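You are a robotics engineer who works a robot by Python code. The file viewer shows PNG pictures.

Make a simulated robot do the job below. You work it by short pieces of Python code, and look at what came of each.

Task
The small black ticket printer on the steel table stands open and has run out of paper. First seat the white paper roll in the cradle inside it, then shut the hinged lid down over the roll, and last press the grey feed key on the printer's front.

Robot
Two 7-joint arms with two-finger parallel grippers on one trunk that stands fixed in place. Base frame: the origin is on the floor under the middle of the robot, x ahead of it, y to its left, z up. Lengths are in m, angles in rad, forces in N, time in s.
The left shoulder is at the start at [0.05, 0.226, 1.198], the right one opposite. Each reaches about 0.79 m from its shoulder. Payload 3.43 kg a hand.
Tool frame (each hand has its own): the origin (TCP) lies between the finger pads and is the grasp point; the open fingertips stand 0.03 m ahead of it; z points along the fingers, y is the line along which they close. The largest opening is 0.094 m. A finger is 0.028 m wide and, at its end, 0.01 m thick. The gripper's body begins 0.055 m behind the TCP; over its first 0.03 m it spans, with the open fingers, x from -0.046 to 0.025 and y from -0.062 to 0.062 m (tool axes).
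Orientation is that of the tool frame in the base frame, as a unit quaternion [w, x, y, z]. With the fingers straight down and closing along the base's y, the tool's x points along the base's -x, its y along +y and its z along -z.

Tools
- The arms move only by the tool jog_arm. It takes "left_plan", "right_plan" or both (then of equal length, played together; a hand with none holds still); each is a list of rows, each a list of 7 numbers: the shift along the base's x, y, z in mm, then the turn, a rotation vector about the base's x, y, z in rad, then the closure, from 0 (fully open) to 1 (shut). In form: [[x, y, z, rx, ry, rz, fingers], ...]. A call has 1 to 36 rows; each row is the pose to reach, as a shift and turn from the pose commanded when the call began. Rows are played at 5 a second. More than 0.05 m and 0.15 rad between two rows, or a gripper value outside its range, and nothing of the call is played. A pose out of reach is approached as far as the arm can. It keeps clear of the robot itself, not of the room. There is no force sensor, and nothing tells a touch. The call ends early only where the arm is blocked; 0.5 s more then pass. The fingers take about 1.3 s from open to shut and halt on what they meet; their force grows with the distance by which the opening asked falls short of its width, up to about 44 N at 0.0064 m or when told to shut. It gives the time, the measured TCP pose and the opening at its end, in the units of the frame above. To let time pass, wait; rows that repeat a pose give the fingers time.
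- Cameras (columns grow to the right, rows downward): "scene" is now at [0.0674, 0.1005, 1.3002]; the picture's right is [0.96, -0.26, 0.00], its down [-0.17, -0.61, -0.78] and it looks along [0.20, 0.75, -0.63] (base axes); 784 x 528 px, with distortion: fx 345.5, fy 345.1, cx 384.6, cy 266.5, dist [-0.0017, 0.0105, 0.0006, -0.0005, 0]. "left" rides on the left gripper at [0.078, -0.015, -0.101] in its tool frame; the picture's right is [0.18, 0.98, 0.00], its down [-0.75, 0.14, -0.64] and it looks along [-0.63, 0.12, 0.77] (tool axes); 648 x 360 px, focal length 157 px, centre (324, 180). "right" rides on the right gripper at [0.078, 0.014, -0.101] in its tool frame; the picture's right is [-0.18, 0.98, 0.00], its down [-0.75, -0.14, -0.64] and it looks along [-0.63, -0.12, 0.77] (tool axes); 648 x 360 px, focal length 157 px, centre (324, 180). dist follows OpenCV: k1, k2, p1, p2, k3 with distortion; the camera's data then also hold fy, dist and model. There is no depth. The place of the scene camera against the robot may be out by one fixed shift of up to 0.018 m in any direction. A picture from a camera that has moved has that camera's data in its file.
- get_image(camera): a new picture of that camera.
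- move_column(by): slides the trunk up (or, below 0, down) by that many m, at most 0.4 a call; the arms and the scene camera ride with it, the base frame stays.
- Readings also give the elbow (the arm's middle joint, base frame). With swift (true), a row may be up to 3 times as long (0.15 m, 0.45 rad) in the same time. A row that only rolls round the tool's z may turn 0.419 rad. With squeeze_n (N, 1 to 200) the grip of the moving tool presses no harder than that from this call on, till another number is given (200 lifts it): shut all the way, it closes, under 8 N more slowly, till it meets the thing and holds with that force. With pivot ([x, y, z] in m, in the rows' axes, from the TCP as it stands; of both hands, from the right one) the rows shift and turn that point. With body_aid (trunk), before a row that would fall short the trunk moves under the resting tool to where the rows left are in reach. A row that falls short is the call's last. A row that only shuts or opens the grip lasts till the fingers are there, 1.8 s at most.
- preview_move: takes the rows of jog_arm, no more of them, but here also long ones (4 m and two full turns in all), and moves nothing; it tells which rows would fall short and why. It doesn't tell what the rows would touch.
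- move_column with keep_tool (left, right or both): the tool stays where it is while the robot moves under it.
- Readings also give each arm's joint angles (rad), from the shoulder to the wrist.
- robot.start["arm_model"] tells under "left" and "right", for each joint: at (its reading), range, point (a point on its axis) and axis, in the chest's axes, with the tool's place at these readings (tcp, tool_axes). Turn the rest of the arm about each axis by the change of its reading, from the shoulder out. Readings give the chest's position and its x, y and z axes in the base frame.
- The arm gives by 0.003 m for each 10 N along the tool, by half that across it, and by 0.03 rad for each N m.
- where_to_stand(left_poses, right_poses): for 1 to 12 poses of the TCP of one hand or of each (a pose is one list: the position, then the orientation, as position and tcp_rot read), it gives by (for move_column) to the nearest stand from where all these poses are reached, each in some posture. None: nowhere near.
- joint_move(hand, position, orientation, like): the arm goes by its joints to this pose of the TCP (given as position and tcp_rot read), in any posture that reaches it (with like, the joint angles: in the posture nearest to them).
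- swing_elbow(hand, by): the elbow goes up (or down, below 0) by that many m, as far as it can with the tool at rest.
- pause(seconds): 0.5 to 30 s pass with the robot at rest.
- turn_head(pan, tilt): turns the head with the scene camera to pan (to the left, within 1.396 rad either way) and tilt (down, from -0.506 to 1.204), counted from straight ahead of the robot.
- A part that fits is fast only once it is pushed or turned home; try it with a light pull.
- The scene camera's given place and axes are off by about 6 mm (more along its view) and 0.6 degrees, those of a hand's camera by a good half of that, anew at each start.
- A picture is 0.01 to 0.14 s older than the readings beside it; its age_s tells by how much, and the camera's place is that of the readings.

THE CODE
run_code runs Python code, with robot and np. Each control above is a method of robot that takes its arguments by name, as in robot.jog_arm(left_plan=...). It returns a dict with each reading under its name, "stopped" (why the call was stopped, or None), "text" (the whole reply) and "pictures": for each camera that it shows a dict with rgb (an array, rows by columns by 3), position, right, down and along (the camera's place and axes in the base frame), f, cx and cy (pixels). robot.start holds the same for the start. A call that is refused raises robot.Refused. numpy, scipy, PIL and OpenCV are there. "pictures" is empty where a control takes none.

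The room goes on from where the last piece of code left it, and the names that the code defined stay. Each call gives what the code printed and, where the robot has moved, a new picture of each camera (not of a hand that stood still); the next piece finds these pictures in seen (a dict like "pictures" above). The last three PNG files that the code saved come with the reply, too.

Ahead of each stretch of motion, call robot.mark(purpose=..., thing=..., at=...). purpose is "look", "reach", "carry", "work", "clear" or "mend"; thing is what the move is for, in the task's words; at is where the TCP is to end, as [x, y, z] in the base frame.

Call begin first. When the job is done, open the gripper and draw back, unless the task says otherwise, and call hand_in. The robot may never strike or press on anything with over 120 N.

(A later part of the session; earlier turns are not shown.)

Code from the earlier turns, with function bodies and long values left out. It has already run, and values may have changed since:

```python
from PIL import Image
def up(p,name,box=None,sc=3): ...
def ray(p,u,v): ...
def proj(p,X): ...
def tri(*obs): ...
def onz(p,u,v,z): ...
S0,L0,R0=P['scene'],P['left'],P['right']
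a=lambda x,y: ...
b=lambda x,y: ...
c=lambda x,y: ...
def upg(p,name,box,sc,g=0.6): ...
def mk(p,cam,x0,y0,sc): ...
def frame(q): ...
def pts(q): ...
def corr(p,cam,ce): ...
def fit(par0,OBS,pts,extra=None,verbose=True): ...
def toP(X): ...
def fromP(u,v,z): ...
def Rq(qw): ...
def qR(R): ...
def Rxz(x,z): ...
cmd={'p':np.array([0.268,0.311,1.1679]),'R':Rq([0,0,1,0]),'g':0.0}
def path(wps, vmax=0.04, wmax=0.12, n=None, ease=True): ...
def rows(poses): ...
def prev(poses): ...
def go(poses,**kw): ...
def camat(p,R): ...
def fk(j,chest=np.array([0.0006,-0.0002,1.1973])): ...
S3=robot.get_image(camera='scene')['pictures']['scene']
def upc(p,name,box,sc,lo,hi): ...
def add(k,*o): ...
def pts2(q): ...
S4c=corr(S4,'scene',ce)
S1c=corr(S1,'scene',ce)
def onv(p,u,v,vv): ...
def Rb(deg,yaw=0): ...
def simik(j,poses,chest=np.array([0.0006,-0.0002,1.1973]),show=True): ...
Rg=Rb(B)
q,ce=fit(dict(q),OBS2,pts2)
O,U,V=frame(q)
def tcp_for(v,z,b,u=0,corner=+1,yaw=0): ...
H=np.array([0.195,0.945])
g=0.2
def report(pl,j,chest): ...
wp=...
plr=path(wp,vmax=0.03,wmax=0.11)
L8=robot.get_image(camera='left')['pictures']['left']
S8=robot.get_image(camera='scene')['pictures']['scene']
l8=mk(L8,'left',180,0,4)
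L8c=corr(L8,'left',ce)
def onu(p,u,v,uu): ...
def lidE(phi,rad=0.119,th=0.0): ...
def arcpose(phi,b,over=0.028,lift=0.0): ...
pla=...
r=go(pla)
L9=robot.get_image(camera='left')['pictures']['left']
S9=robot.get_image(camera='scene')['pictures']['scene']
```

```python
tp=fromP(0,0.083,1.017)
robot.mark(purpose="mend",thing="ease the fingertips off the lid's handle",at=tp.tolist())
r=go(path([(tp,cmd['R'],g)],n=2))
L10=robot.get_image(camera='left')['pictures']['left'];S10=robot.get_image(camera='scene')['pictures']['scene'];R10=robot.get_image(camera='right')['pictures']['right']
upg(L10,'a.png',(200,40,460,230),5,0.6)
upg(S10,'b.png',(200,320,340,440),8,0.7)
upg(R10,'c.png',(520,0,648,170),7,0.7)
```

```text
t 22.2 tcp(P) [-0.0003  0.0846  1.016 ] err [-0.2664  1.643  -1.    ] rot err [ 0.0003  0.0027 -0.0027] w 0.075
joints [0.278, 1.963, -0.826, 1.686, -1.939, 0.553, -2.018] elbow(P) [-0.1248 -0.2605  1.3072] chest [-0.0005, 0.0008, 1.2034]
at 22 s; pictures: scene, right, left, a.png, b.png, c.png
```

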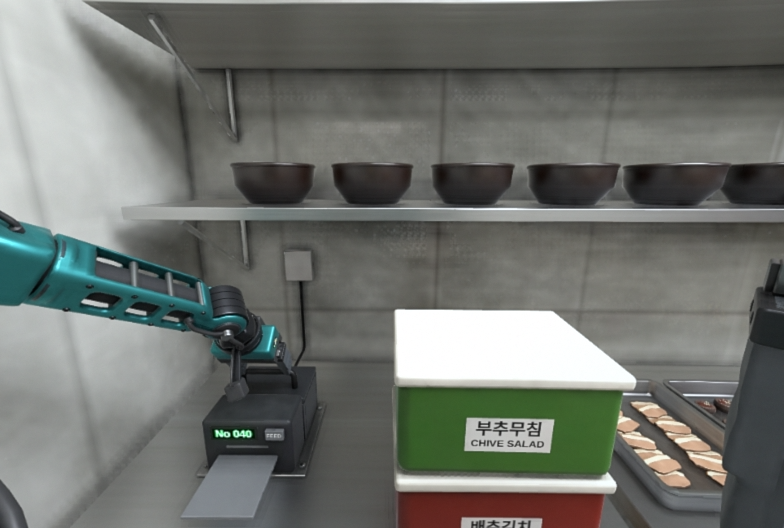

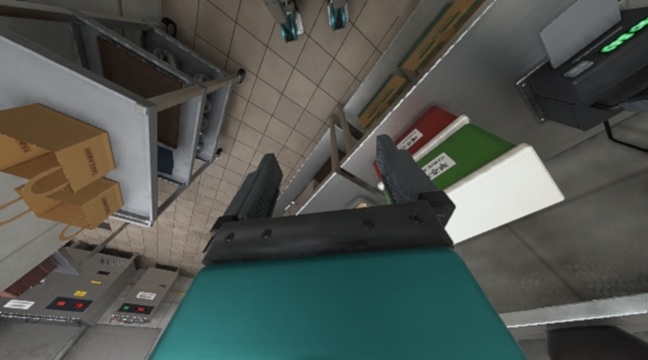

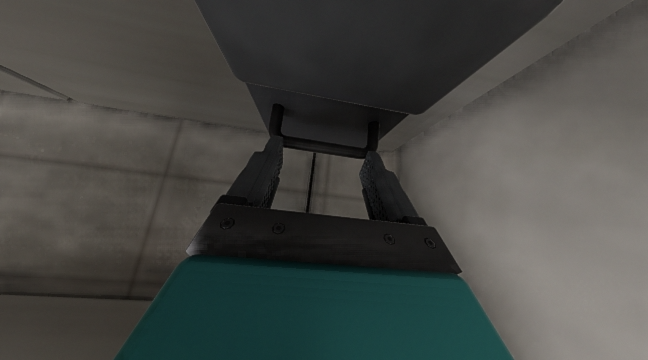

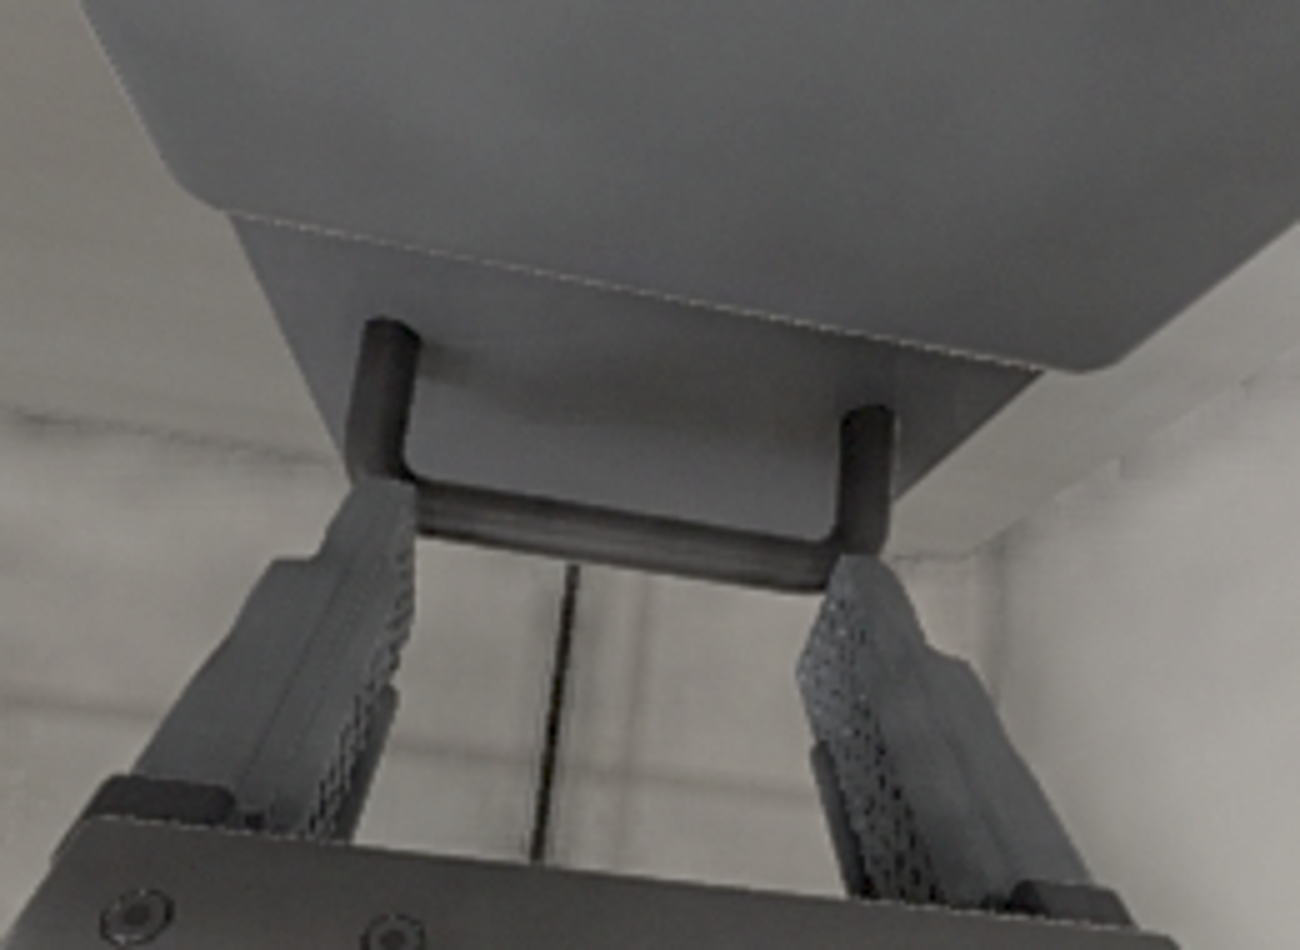

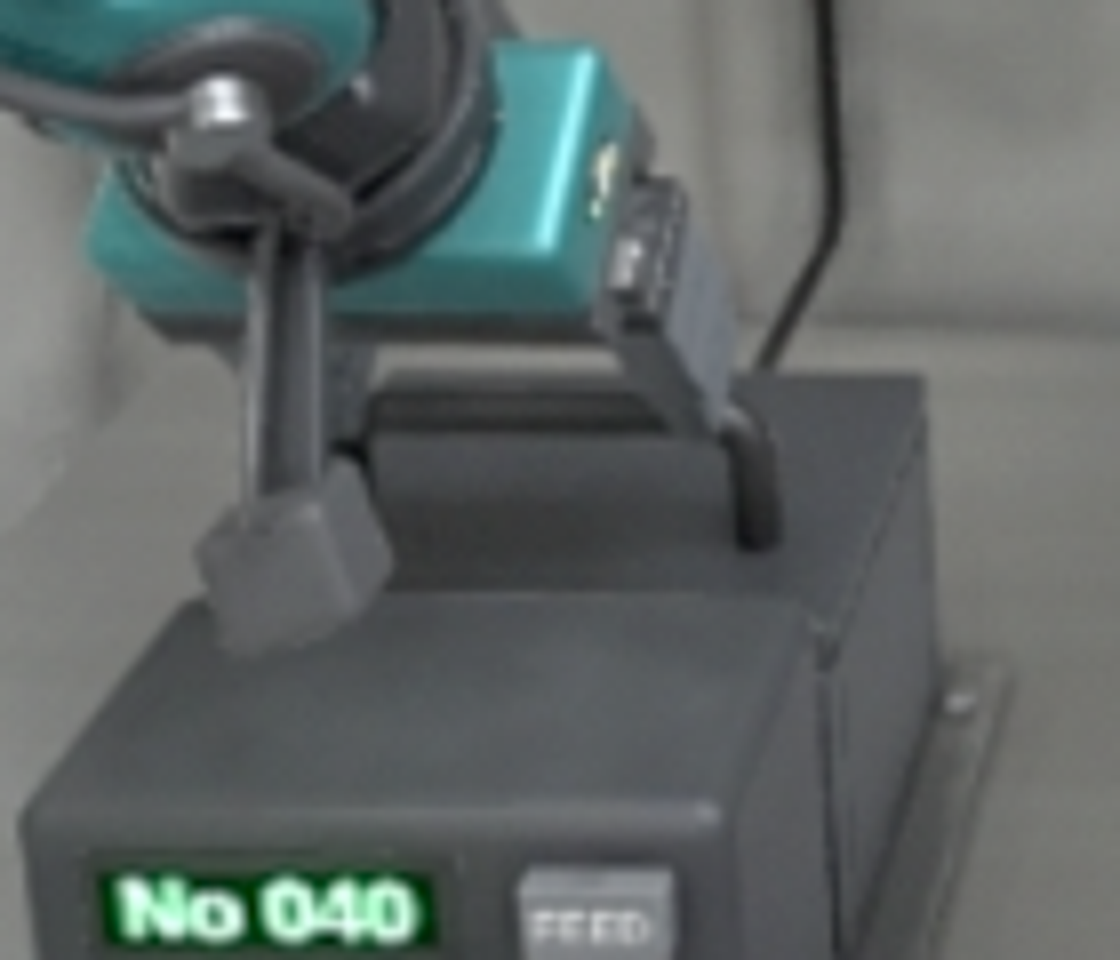

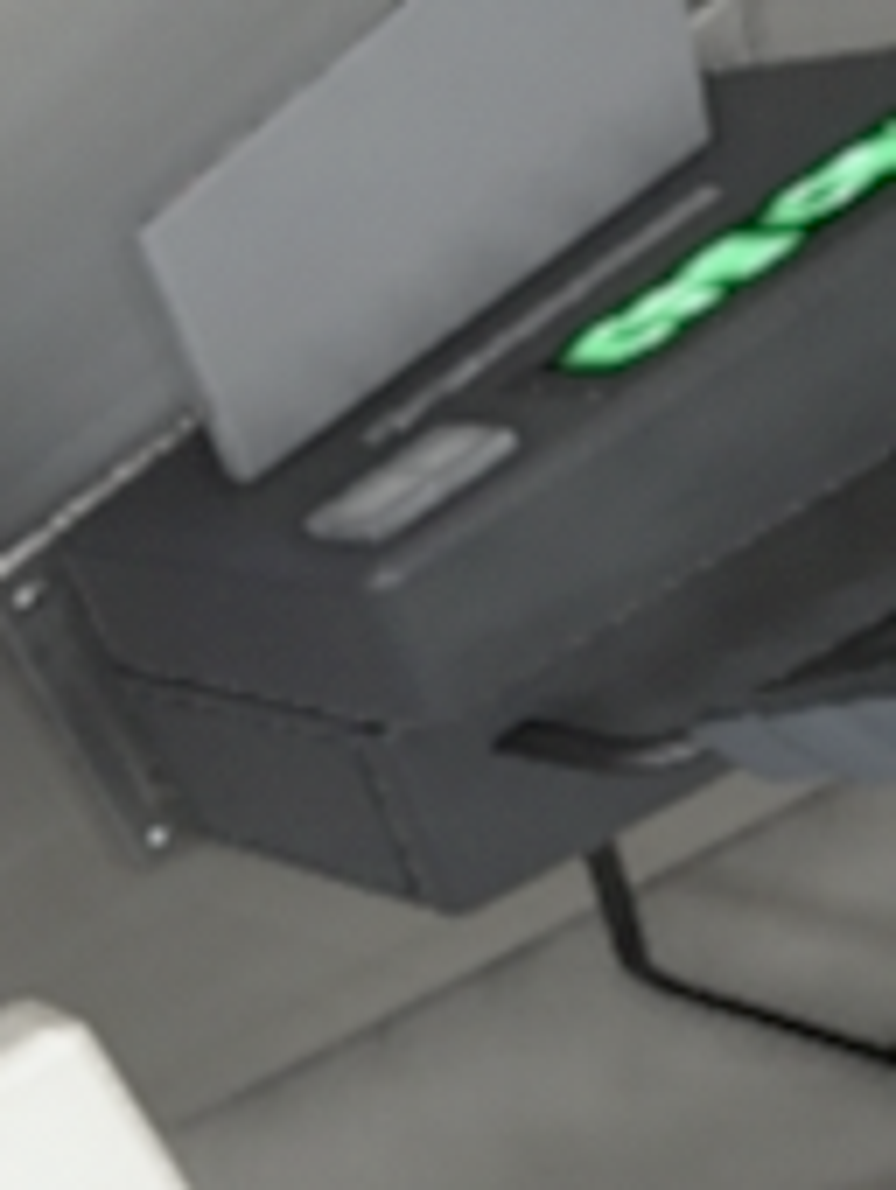

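```python
obs=[(S4c,205,330),(S4c,184,130),(S1c,182,185),(L8c,447,200),(corr(L10,'left',ce),399.5,175),(corr(S0,'scene',ce),408,120)]
A=[];bb=[]
for p_,u_,v_ in obs:
    o,d=ray(p_,u_,v_);o=toP(o)[:2];d=np.array([d@U,d@V]);n=np.array([-d[1],d[0]])/np.linalg.norm(d);A.append(n);bb.append(n@o)
X=np.linalg.lstsq(np.array(A),np.array(bb),rcond=None)[0];print('wall corner',X,np.array(A)@X-bb)
KU,KV,KZ=q['ku'],q['kv'],q['kz']+0.001
BK=37
wp=[(*tcp_for(0.04,0.995,40,u=0.018),0.55),(*tcp_for(-0.04,0.975,38,u=0.042),1.0),(*tcp_for(KV-0.022,KZ,BK,u=KU,corner=-1),1.0)]
plk=path(wp,vmax=0.03)
js=report(plk,r['left_joint angles'],np.array(r['chest position']))
print([round(x[2],2) for x in plk], js[-1])
press=[(*tcp_for(KV+d_,KZ,BK,u=KU,corner=-1),1.0) for d_ in (-0.010,-0.001,0.004,0.007,0.007)]
pv=prev(plk+press)
```

```text
wall corner [-0.2555  0.3826] [-0.0108 -0.0003  0.0133  0.0014 -0.0024 -0.0011]
u 0.005 tipLo [0.079 0.989] tipHi [0.1   1.007] bodyBack [0.07  1.093] cam [-0.055  1.049] shelf 0.151 elb [-0.13 -0.27  1.32] [-1.99  0.56 -1.93]
u 0.013 tipLo [0.055 0.994] tipHi [0.076 1.012] bodyBack [0.046 1.098] cam [-0.078  1.053] shelf 0.168 elb [-0.13 -0.28  1.33] [-2.06  0.58 -1.83]
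u 0.021 tipLo [0.031 0.995] tipHi [0.052 1.013] bodyBack [0.022 1.098] cam [-0.102  1.054] shelf 0.188 elb [-0.13 -0.29  1.34] [-2.13  0.61 -1.73]
u 0.029 tipLo [0.002 0.991] tipHi [0.024 1.009] bodyBack [-0.005  1.095] cam [-0.13   1.052] shelf 0.213 elb [-0.14 -0.3   1.34] [-2.21  0.65 -1.63]
u 0.037 tipLo [-0.024  0.984] tipHi [-0.002  1.001] bodyBack [-0.03   1.088] cam [-0.156  1.046] shelf 0.237 elb [-0.14 -0.3   1.34] [-2.28  0.69 -1.54]
u 0.042 tipLo [-0.04   0.975] tipHi [-0.018  0.992] bodyBack [-0.045  1.078] cam [-0.172  1.038] shelf 0.254 elb [-0.14 -0.3   1.34] [-2.34  0.72 -1.48]
u 0.046 tipLo [-0.05   0.955] tipHi [-0.027  0.972] bodyBack [-0.054  1.059] cam [-0.18  1.02] shelf 0.269 elb [-0.14 -0.3   1.33] [-2.43  0.75 -1.42]
u 0.048 tipLo [-0.054  0.933] tipHi [-0.032  0.95 ] bodyBack [-0.057  1.037] cam [-0.184  0.999] shelf 0.282 elb [-0.14 -0.29  1.31] [-2.51  0.78 -1.36]
u 0.048 tipLo [-0.055  0.922] tipHi [-0.032  0.939] bodyBack [-0.058  1.026] cam [-0.184  0.988] shelf 0.288 elb [-0.14 -0.28  1.3 ] [-2.55  0.78 -1.34]
[0.29, 0.45, 0.6, 0.74, 0.87, 1.0, 1.0, 1.0, 1.0] [ 0.4761  1.992  -1.1564  2.2412 -2.5529  0.7818 -1.3419]
every row is in reach
at 22 s; pictures: scene
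```

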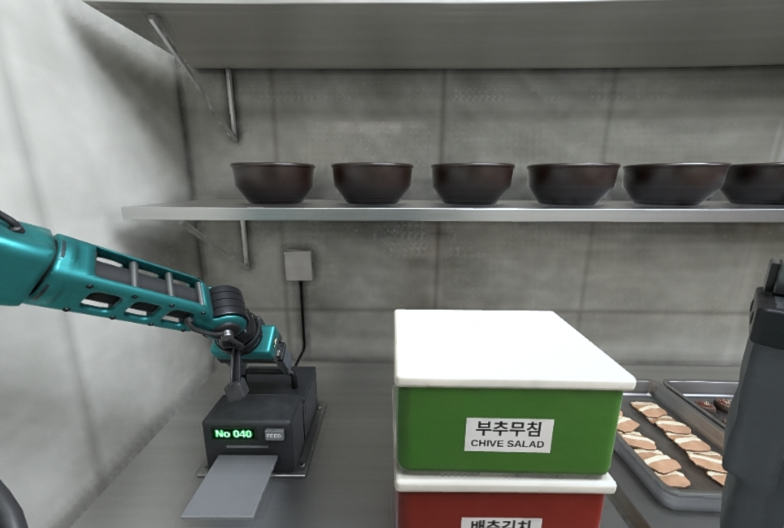

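```python
robot.mark(purpose="reach",thing="grey feed key",at=plk[-1][0].tolist())
r=go(plk)
L11=robot.get_image(camera='left')['pictures']['left'];S11=robot.get_image(camera='scene')['pictures']['scene'];R11=robot.get_image(camera='right')['pictures']['right']
upg(L11,'a.png',(250,100,430,230),7,0.6)
upg(S11,'b.png',(190,340,340,500),7,0.7)
upg(R11,'c.png',(520,0,648,150),7,0.7)
L11c=corr(L11,'left',ce);X=pts2(q)
print((proj(L11c,[X[k] for k in('kTL','kTR','kBL','kBR')])-[250,100]+.5)*7)
```

```text
t 24.5 tcp(P) [ 0.0496 -0.0583  0.955 ] err [1.3288 3.0636 0.2794] rot err [-0.0009 -0.0001  0.0004] w 0.015
joints [0.466, 1.991, -1.145, 2.232, -2.546, 0.777, -1.346] elbow(P) [-0.1431 -0.2839  1.302 ] chest [-0.0005, 0.0008, 1.2034]
[[571.7183 576.0688]
 [385.0606 551.0593]
 [582.0701 465.5799]
 [400.3159 438.9959]]
at 25 s; pictures: scene, left, a.png, b.png, c.png
```

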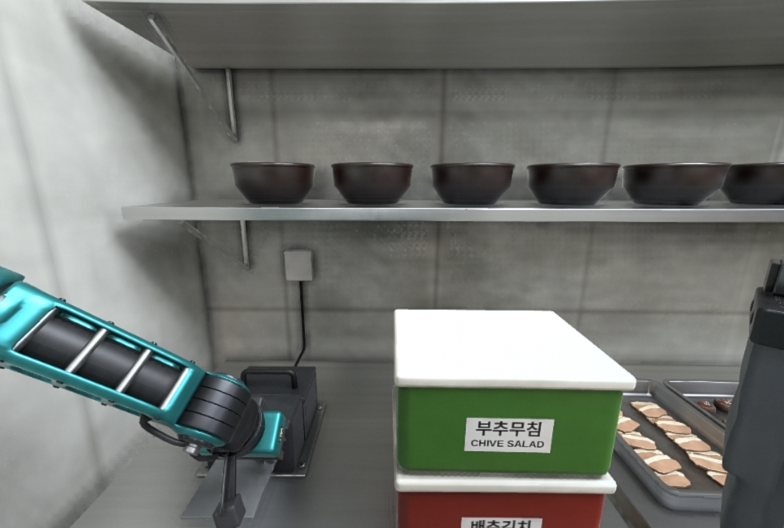

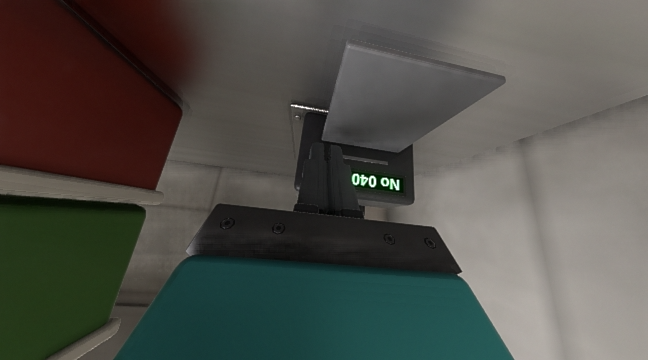

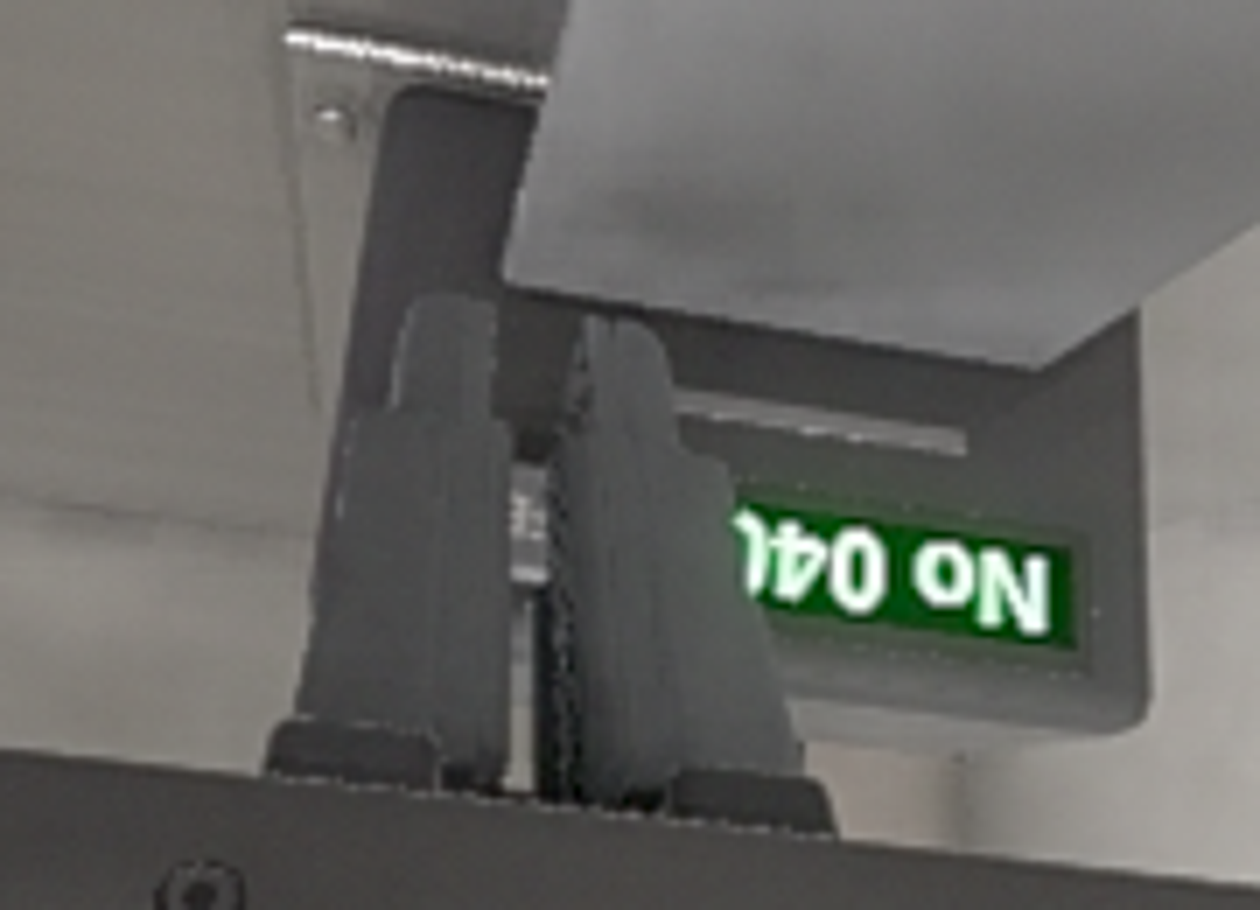

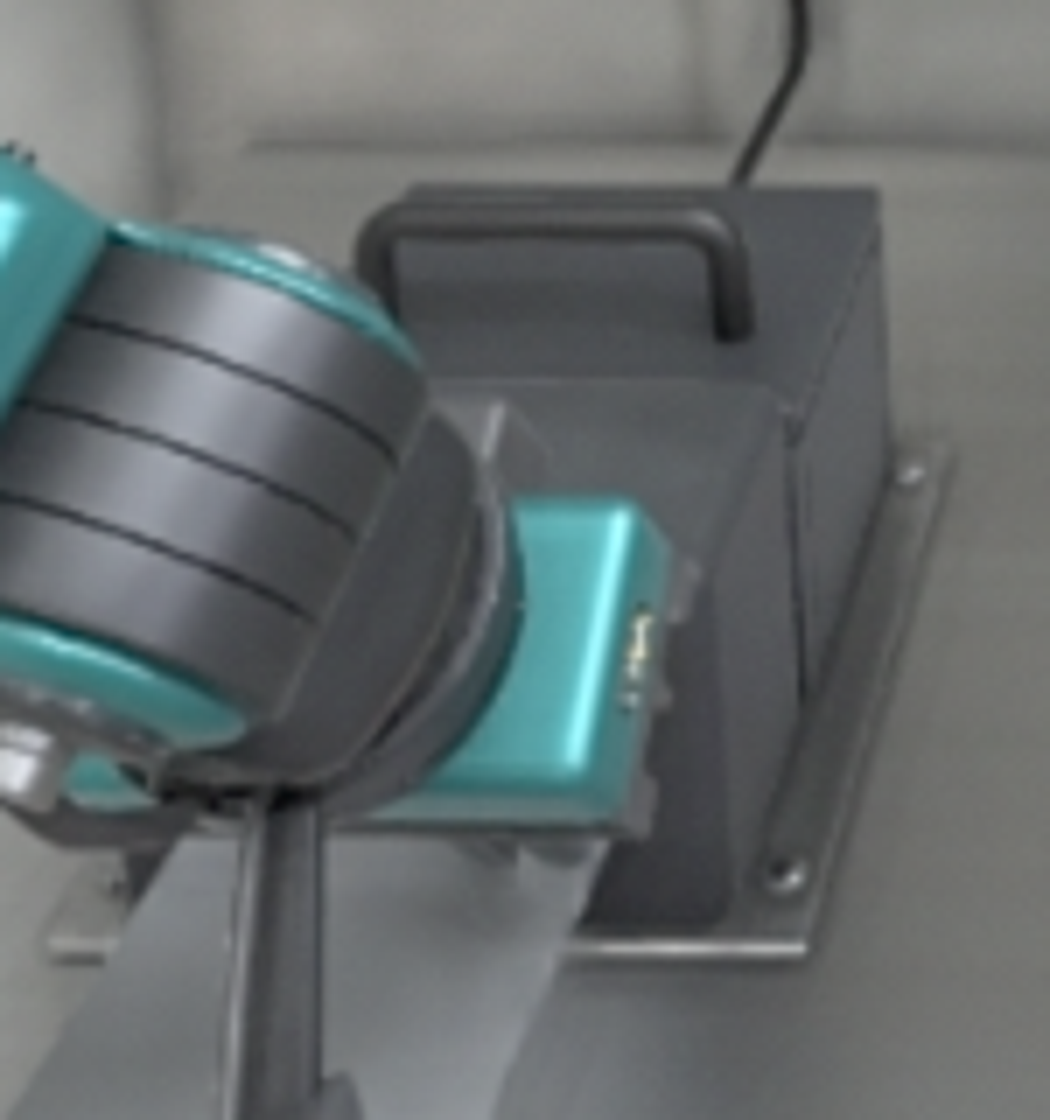

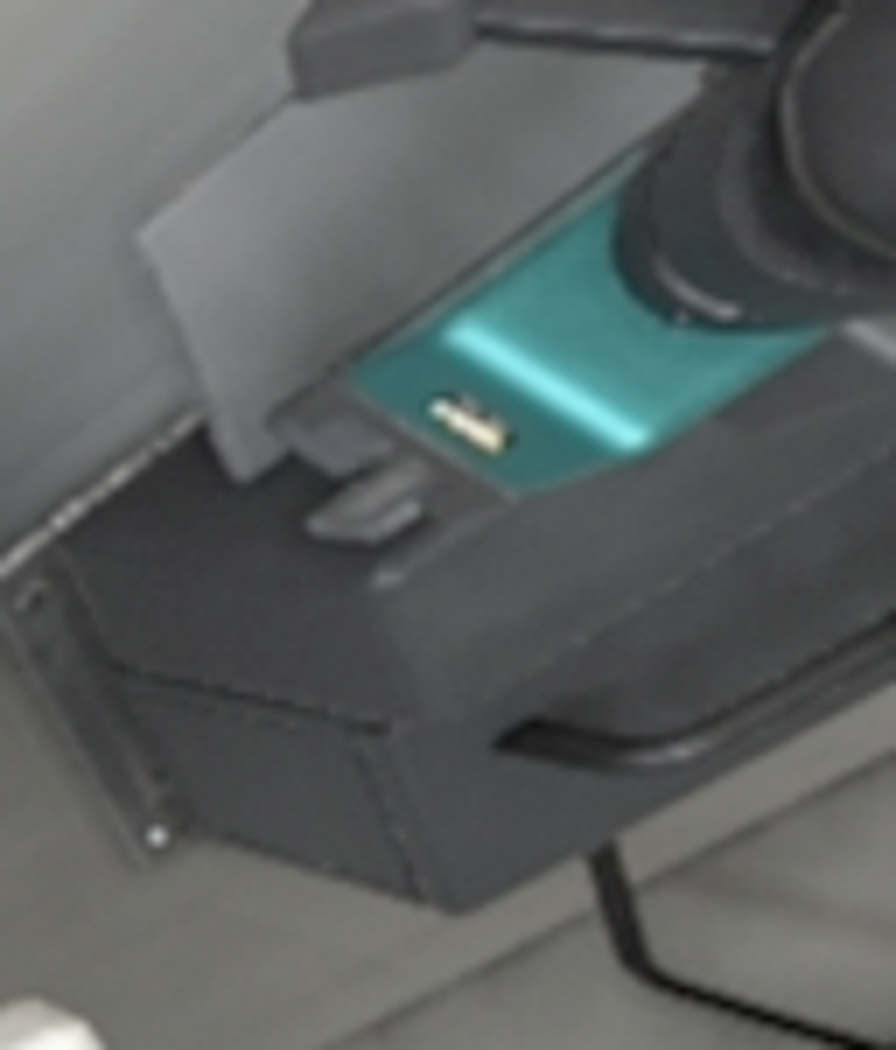

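```python
press=[(*tcp_for(KV+d_,KZ,BK,u=KU-0.001,corner=-1),1.0) for d_ in (-0.013,-0.004,0.002,0.0055)]
robot.mark(purpose="work",thing="grey feed key",at=press[-1][0].tolist())
r=go(press)
print('tip',toP(np.array(r['left_position'])+Rq(r['left_tcp_rot']).apply([-.014,0,.03])))
L12=robot.get_image(camera='left')['pictures']['left'];R12=robot.get_image(camera='right')['pictures']['right']
upg(L12,'a.png',(250,80,450,230),6,0.6)
upg(R12,'c.png',(520,0,648,150),7,0.7)
```

```text
t 25.9 tcp(P) [ 0.048  -0.0399  0.9542] err [ 0.7673 -6.0521 -0.5206] rot err [-0.0064  0.0065  0.0018] w 0.0
joints [0.44, 1.96, -1.091, 2.143, -2.456, 0.745, -1.438] elbow(P) [-0.1409 -0.2736  1.2972] chest [-0.0022, -0.0016, 1.2033]
tip [ 0.0479 -0.0108  0.9384]
at 26 s; pictures: scene, left, a.png, c.png
```

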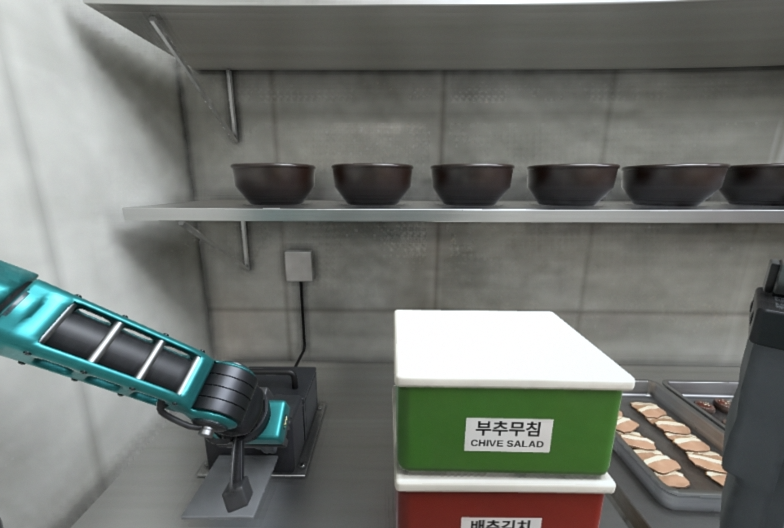

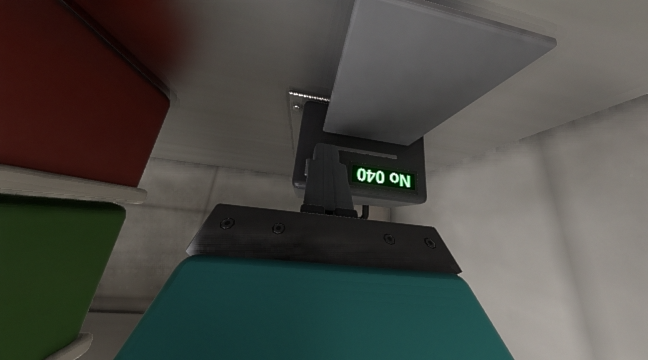

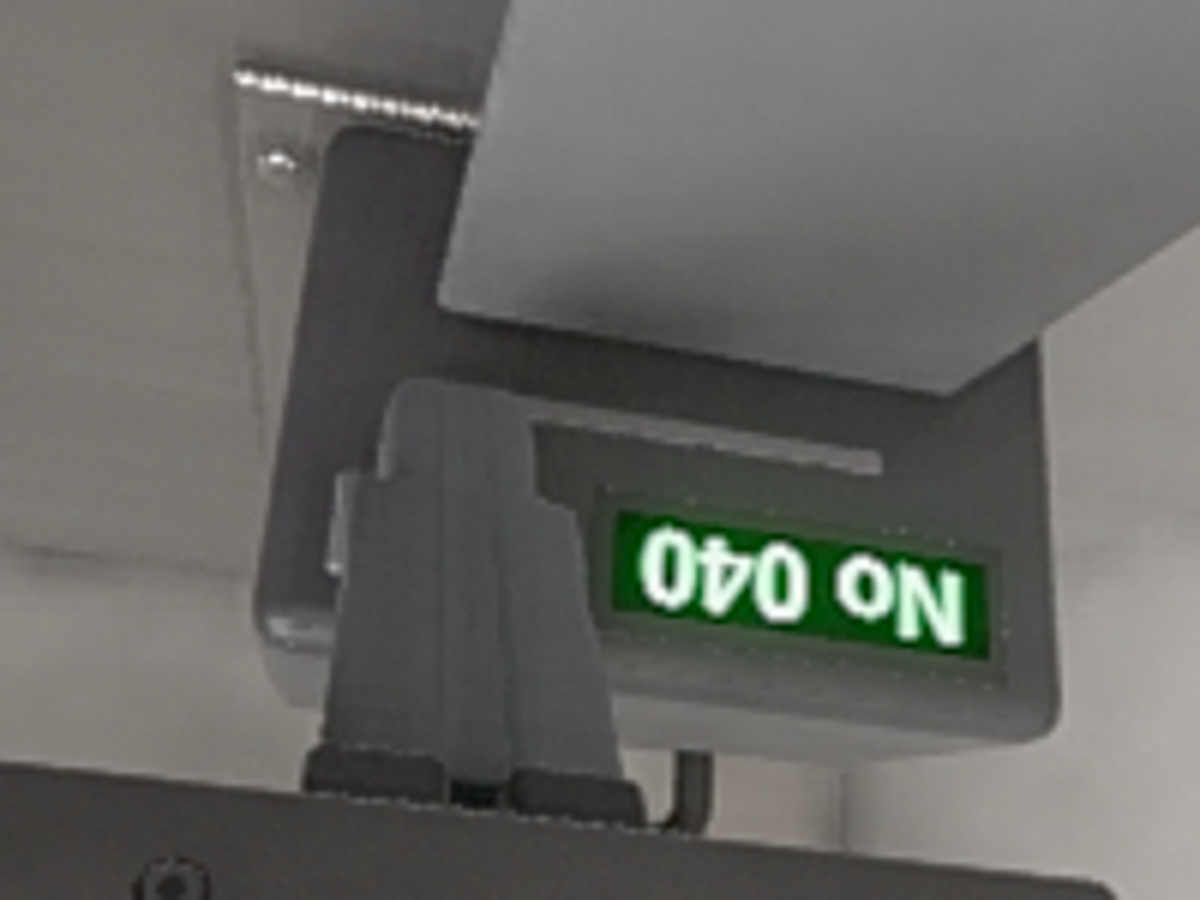

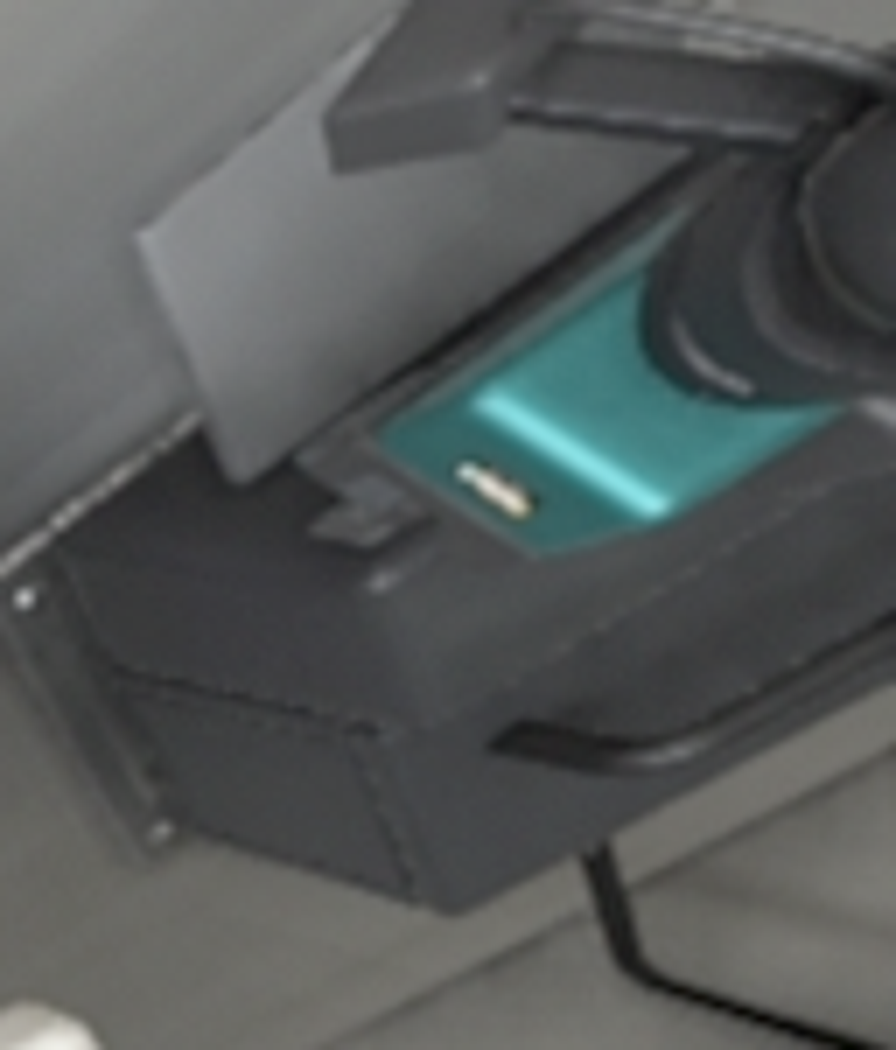

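```python
R13=robot.get_image(camera='right')['pictures']['right'];L13=robot.get_image(camera='left')['pictures']['left']
ims=[]
for p_ in (R10,R11,R12,R13):
    gg=np.clip((p_['rgb'].astype(float).mean(2)-15)/110,0,1)**.8*255
    ims.append(np.array(Image.fromarray(gg.astype(np.uint8)).crop((550,55,600,95)).resize((600,480),Image.BICUBIC)))
Image.fromarray(np.vstack([np.hstack(ims[:2]),np.hstack(ims[2:])])).save('a.png')
upg(L13,'b.png',(280,130,440,215),7,0.6)
L13c=corr(L13,'left',ce);X=pts2(q)
print((proj(L13c,[X[k] for k in('kTR','kBR','scFR','trFR','slL')])-[280,130]+.5)*7)
print((proj(L13c,[X[k]+0.005*V for k in('kTR','kBR')])-[280,130]+.5)*7)
print((proj(corr(R13,'right',ce),[X['kTR'],X['kBR'],X['kTR']+.005*V,X['kBR']+.005*V])-[550,55]+.5)*12)
```

```text
[[ 168.5376  298.4006]
 [ 186.0227  172.9707]
 [ 107.5817 -170.8073]
 [ 297.3824   -3.7493]
 [ 817.9487  170.1772]]
[[167.7206 308.4055]
 [184.6957 186.5155]]
[[303.3838 251.5457]
 [183.5445 237.9949]
 [309.931  270.4074]
 [190.4541 256.1784]]
at 26 s; pictures: a.png, b.png
```

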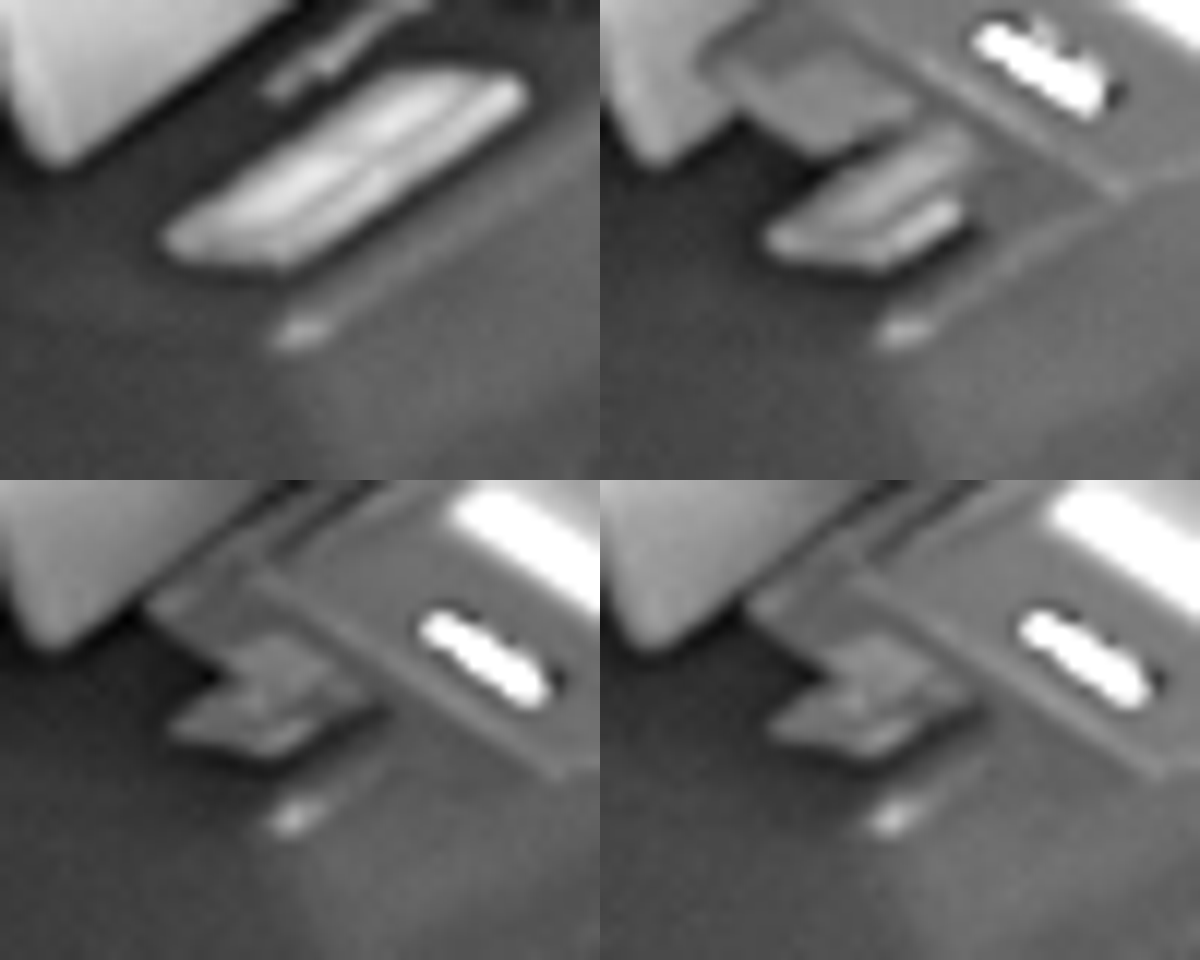

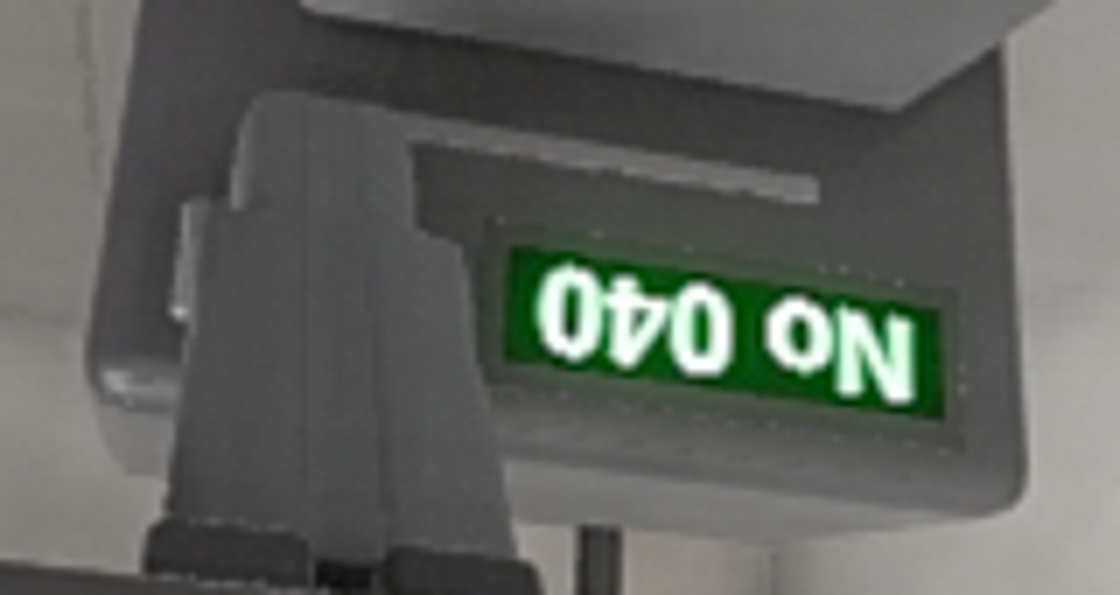

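```python
rel=[(*tcp_for(KV+d_,KZ+dz,BK,u=KU+du,corner=-1),1.0) for d_,dz,du in ((-0.008,0,0),(-0.022,0.004,0.002),(-0.028,0.010,0.005))]
robot.mark(purpose="clear",thing="grey feed key",at=rel[-1][0].tolist())
r=go(rel)
L14=robot.get_image(camera='left')['pictures']['left']
upg(L14,'b.png',(260,20,520,220),5,0.6)
```

```text
t 26.9 tcp(P) [ 0.052  -0.0643  0.9649] err [-1.2651  3.1247  0.1794] rot err [0.0009 0.0006 0.001 ] w 0.0
joints [0.466, 2.014, -1.117, 2.265, -2.517, 0.796, -1.353] elbow(P) [-0.1411 -0.2843  1.308 ] chest [0.0003, 0.0003, 1.2035]
at 27 s; pictures: scene, left, b.png
```

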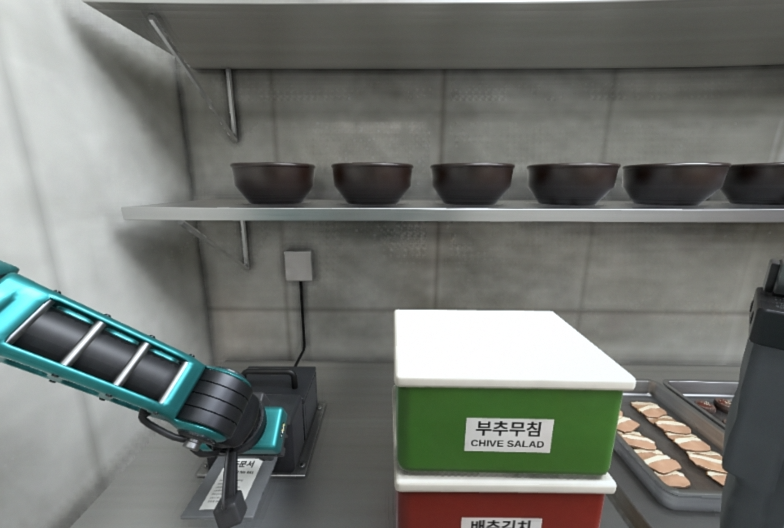

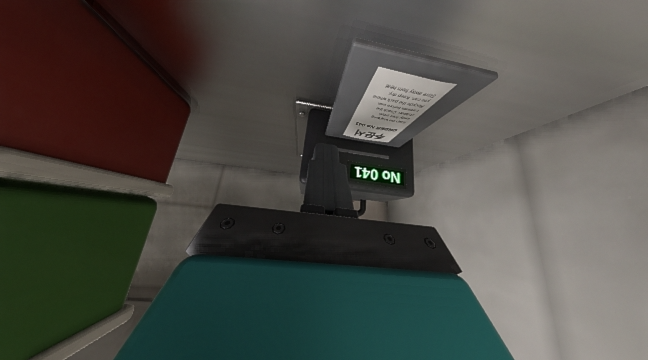

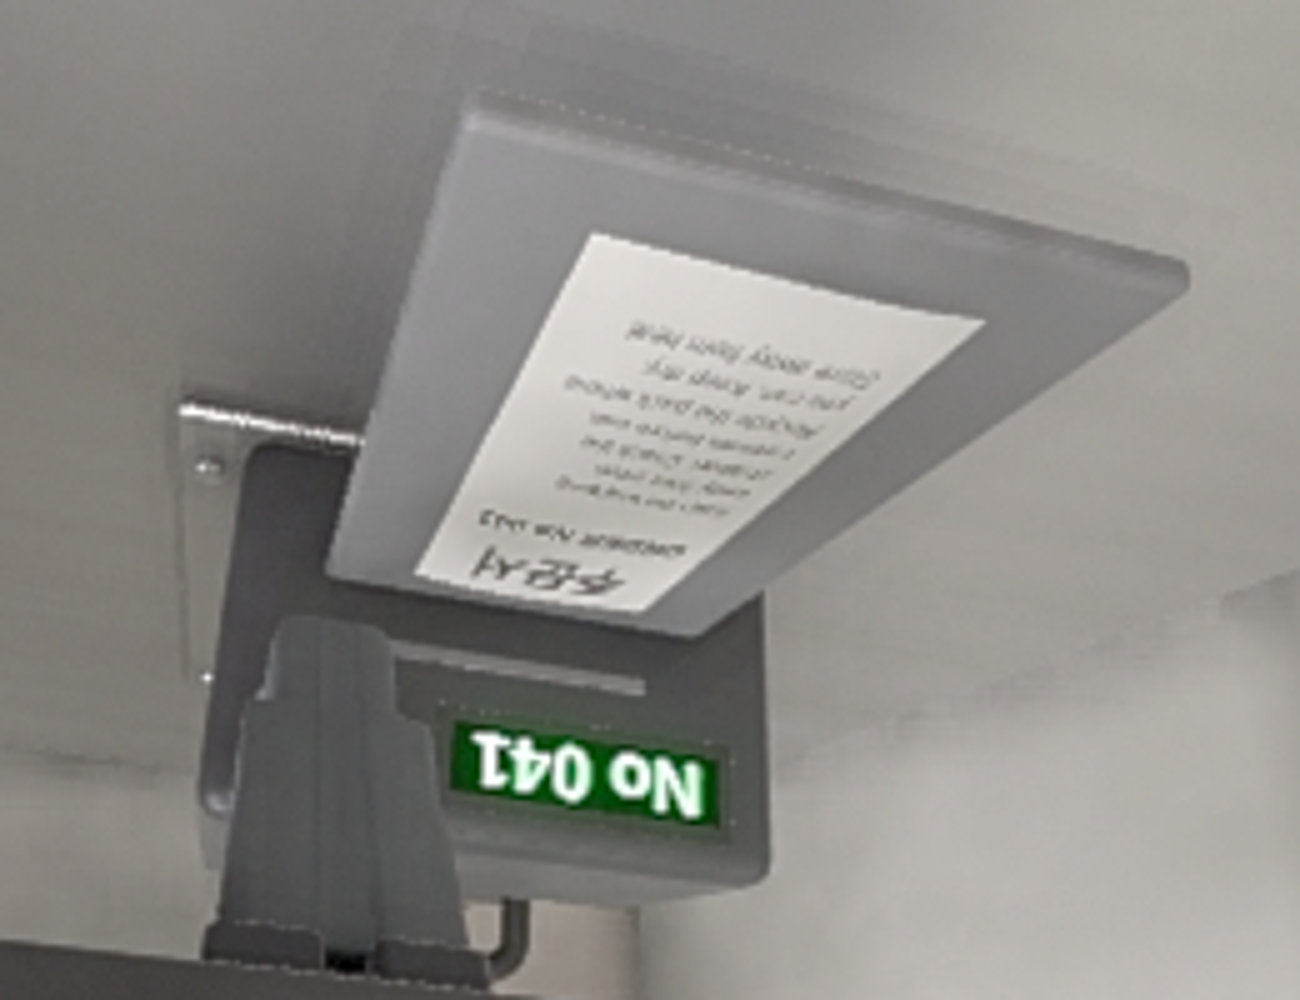

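```python
tp=fromP(0.095,-0.13,1.09)
plc=path([(tp,Rb(15),0.0)],vmax=0.03)
js=report(plc[::2],r['left_joint angles'],np.array(r['chest position']))
pv=prev(plc)
if 'every row is in reach' in pv['text'] and min(toP(fk(j_)[2][3])[0] for j_ in js)>-0.16:
    robot.mark(purpose="clear",thing="ticket printer",at=tp.tolist())
    r=go(plc)
S15=robot.get_image(camera='scene')['pictures']['scene'];L15=robot.get_image(camera='left')['pictures']['left']
upg(S15,'a.png',(170,340,350,528),6,0.7)
Image.fromarray(np.hstack([S3['rgb'][140:230,110:784],]*1)).resize((1348,180)).save('t1.png')
Image.fromarray(np.vstack([S3['rgb'][140:230,110:784],S15['rgb'][140:230,110:784]])).resize((1348,360)).save('b.png')
```

```text
u 0.057 tipLo [-0.068  0.944] tipHi [-0.045  0.96 ] bodyBack [-0.067  1.048] cam [-0.195  1.015] shelf 0.280 elb [-0.14 -0.29  1.32] [-2.41  0.79 -1.41]
u 0.072 tipLo [-0.094  0.988] tipHi [-0.07   1.001] bodyBack [-0.08   1.091] cam [-0.211  1.076] shelf 0.258 elb [-0.13 -0.31  1.36] [-1.95  0.8  -1.66]
u 0.087 tipLo [-0.121  1.033] tipHi [-0.095  1.042] bodyBack [-0.093  1.133] cam [-0.225  1.135] shelf 0.245 elb [-0.12 -0.33  1.38] [-1.51  0.9  -1.91]
u 0.095 tipLo [-0.136  1.057] tipHi [-0.109  1.065] bodyBack [-0.1    1.155] cam [-0.231  1.167] shelf 0.241 elb [-0.13 -0.34  1.39] [-1.32  1.01 -2.  ]
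every row is in reach
t 29.3 tcp(P) [ 0.0945 -0.1274  1.0879] err [-0.5172  2.6119 -2.1   ] rot err [-0.0003  0.0039 -0.0091] w 0.094
joints [0.48, 2.262, -0.606, 2.281, -1.354, 1.065, -2.007] elbow(P) [-0.1322 -0.3327  1.3767] chest [0.0003, 0.0004, 1.2033]
at 29 s; pictures: scene, left, a.png, t1.png, b.png
```

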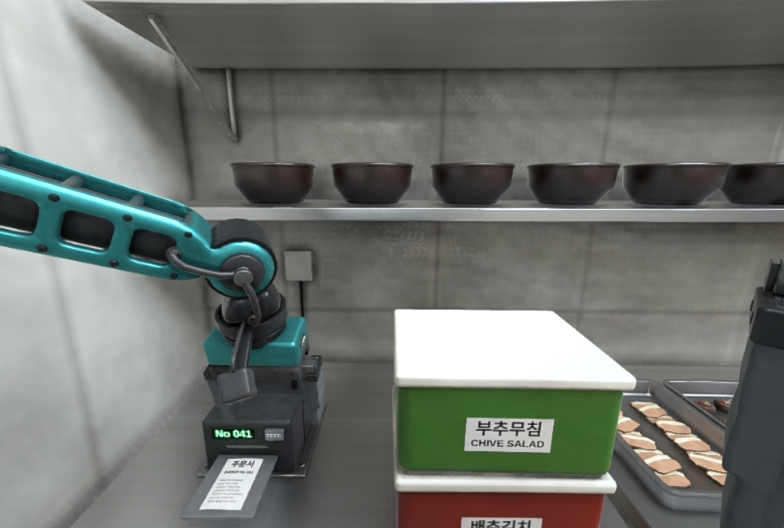

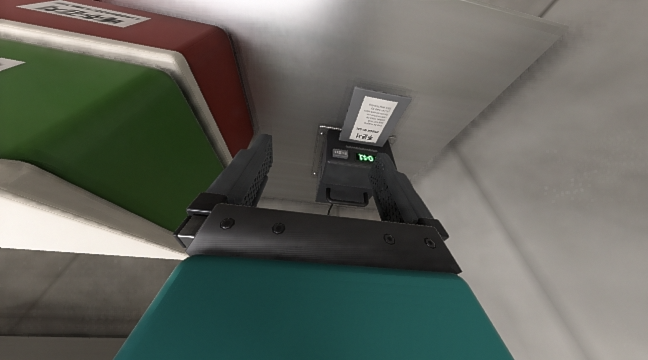

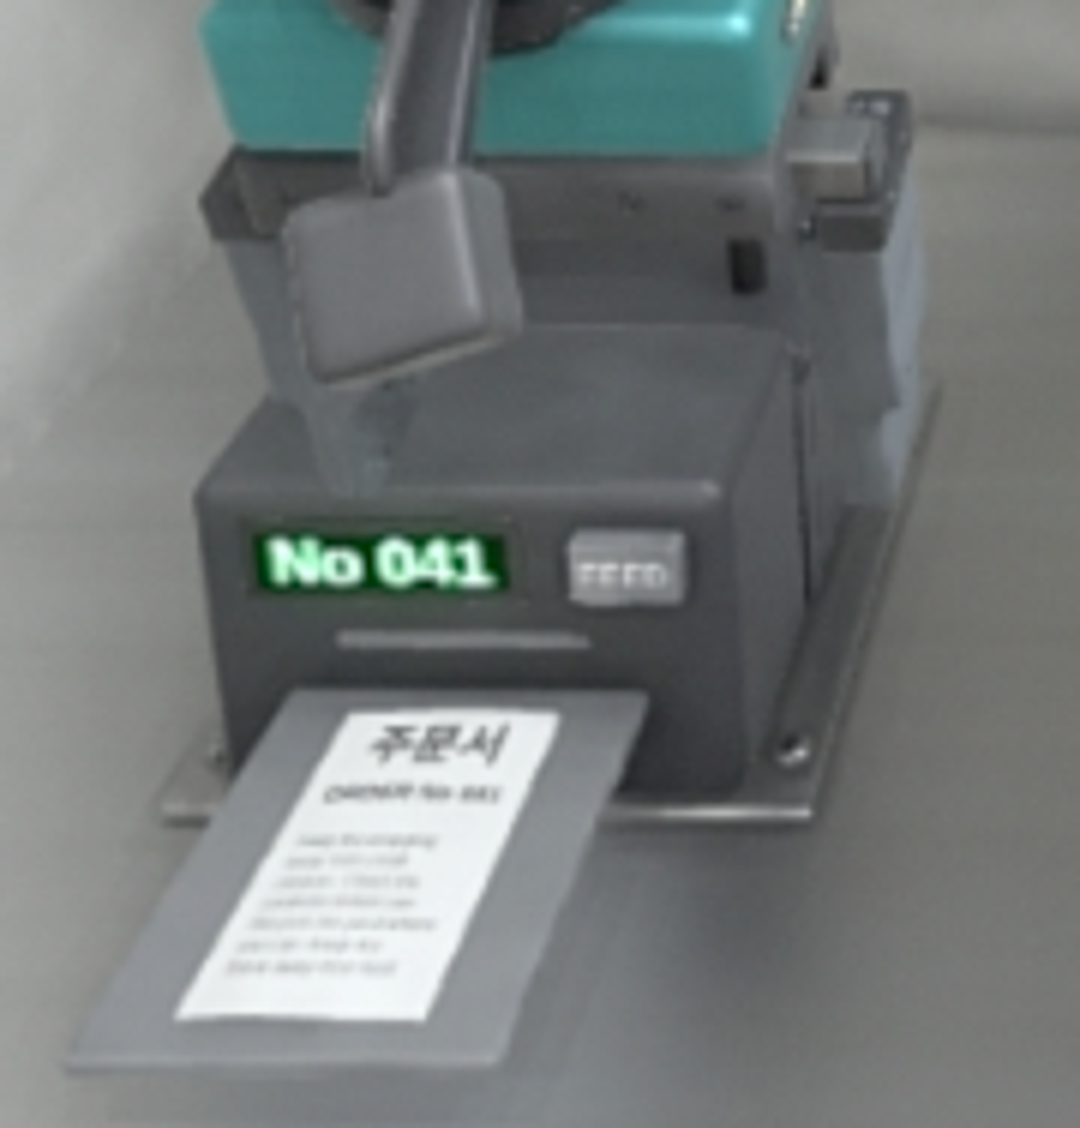

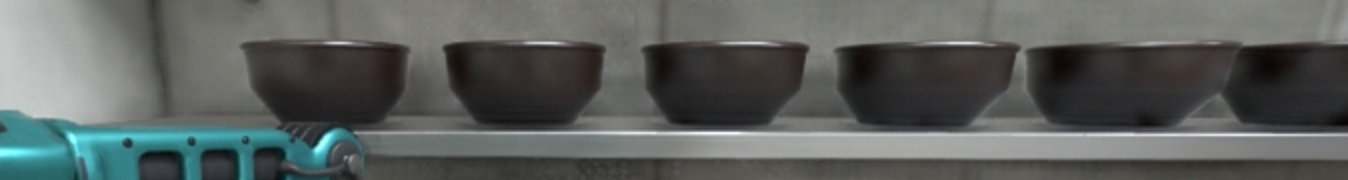

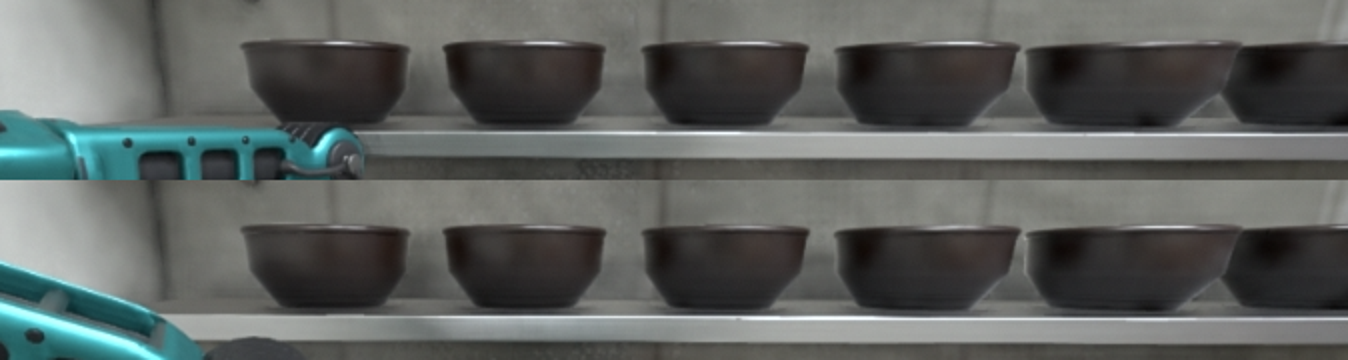

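Request:
hand_in()

```text
Handed in.
```

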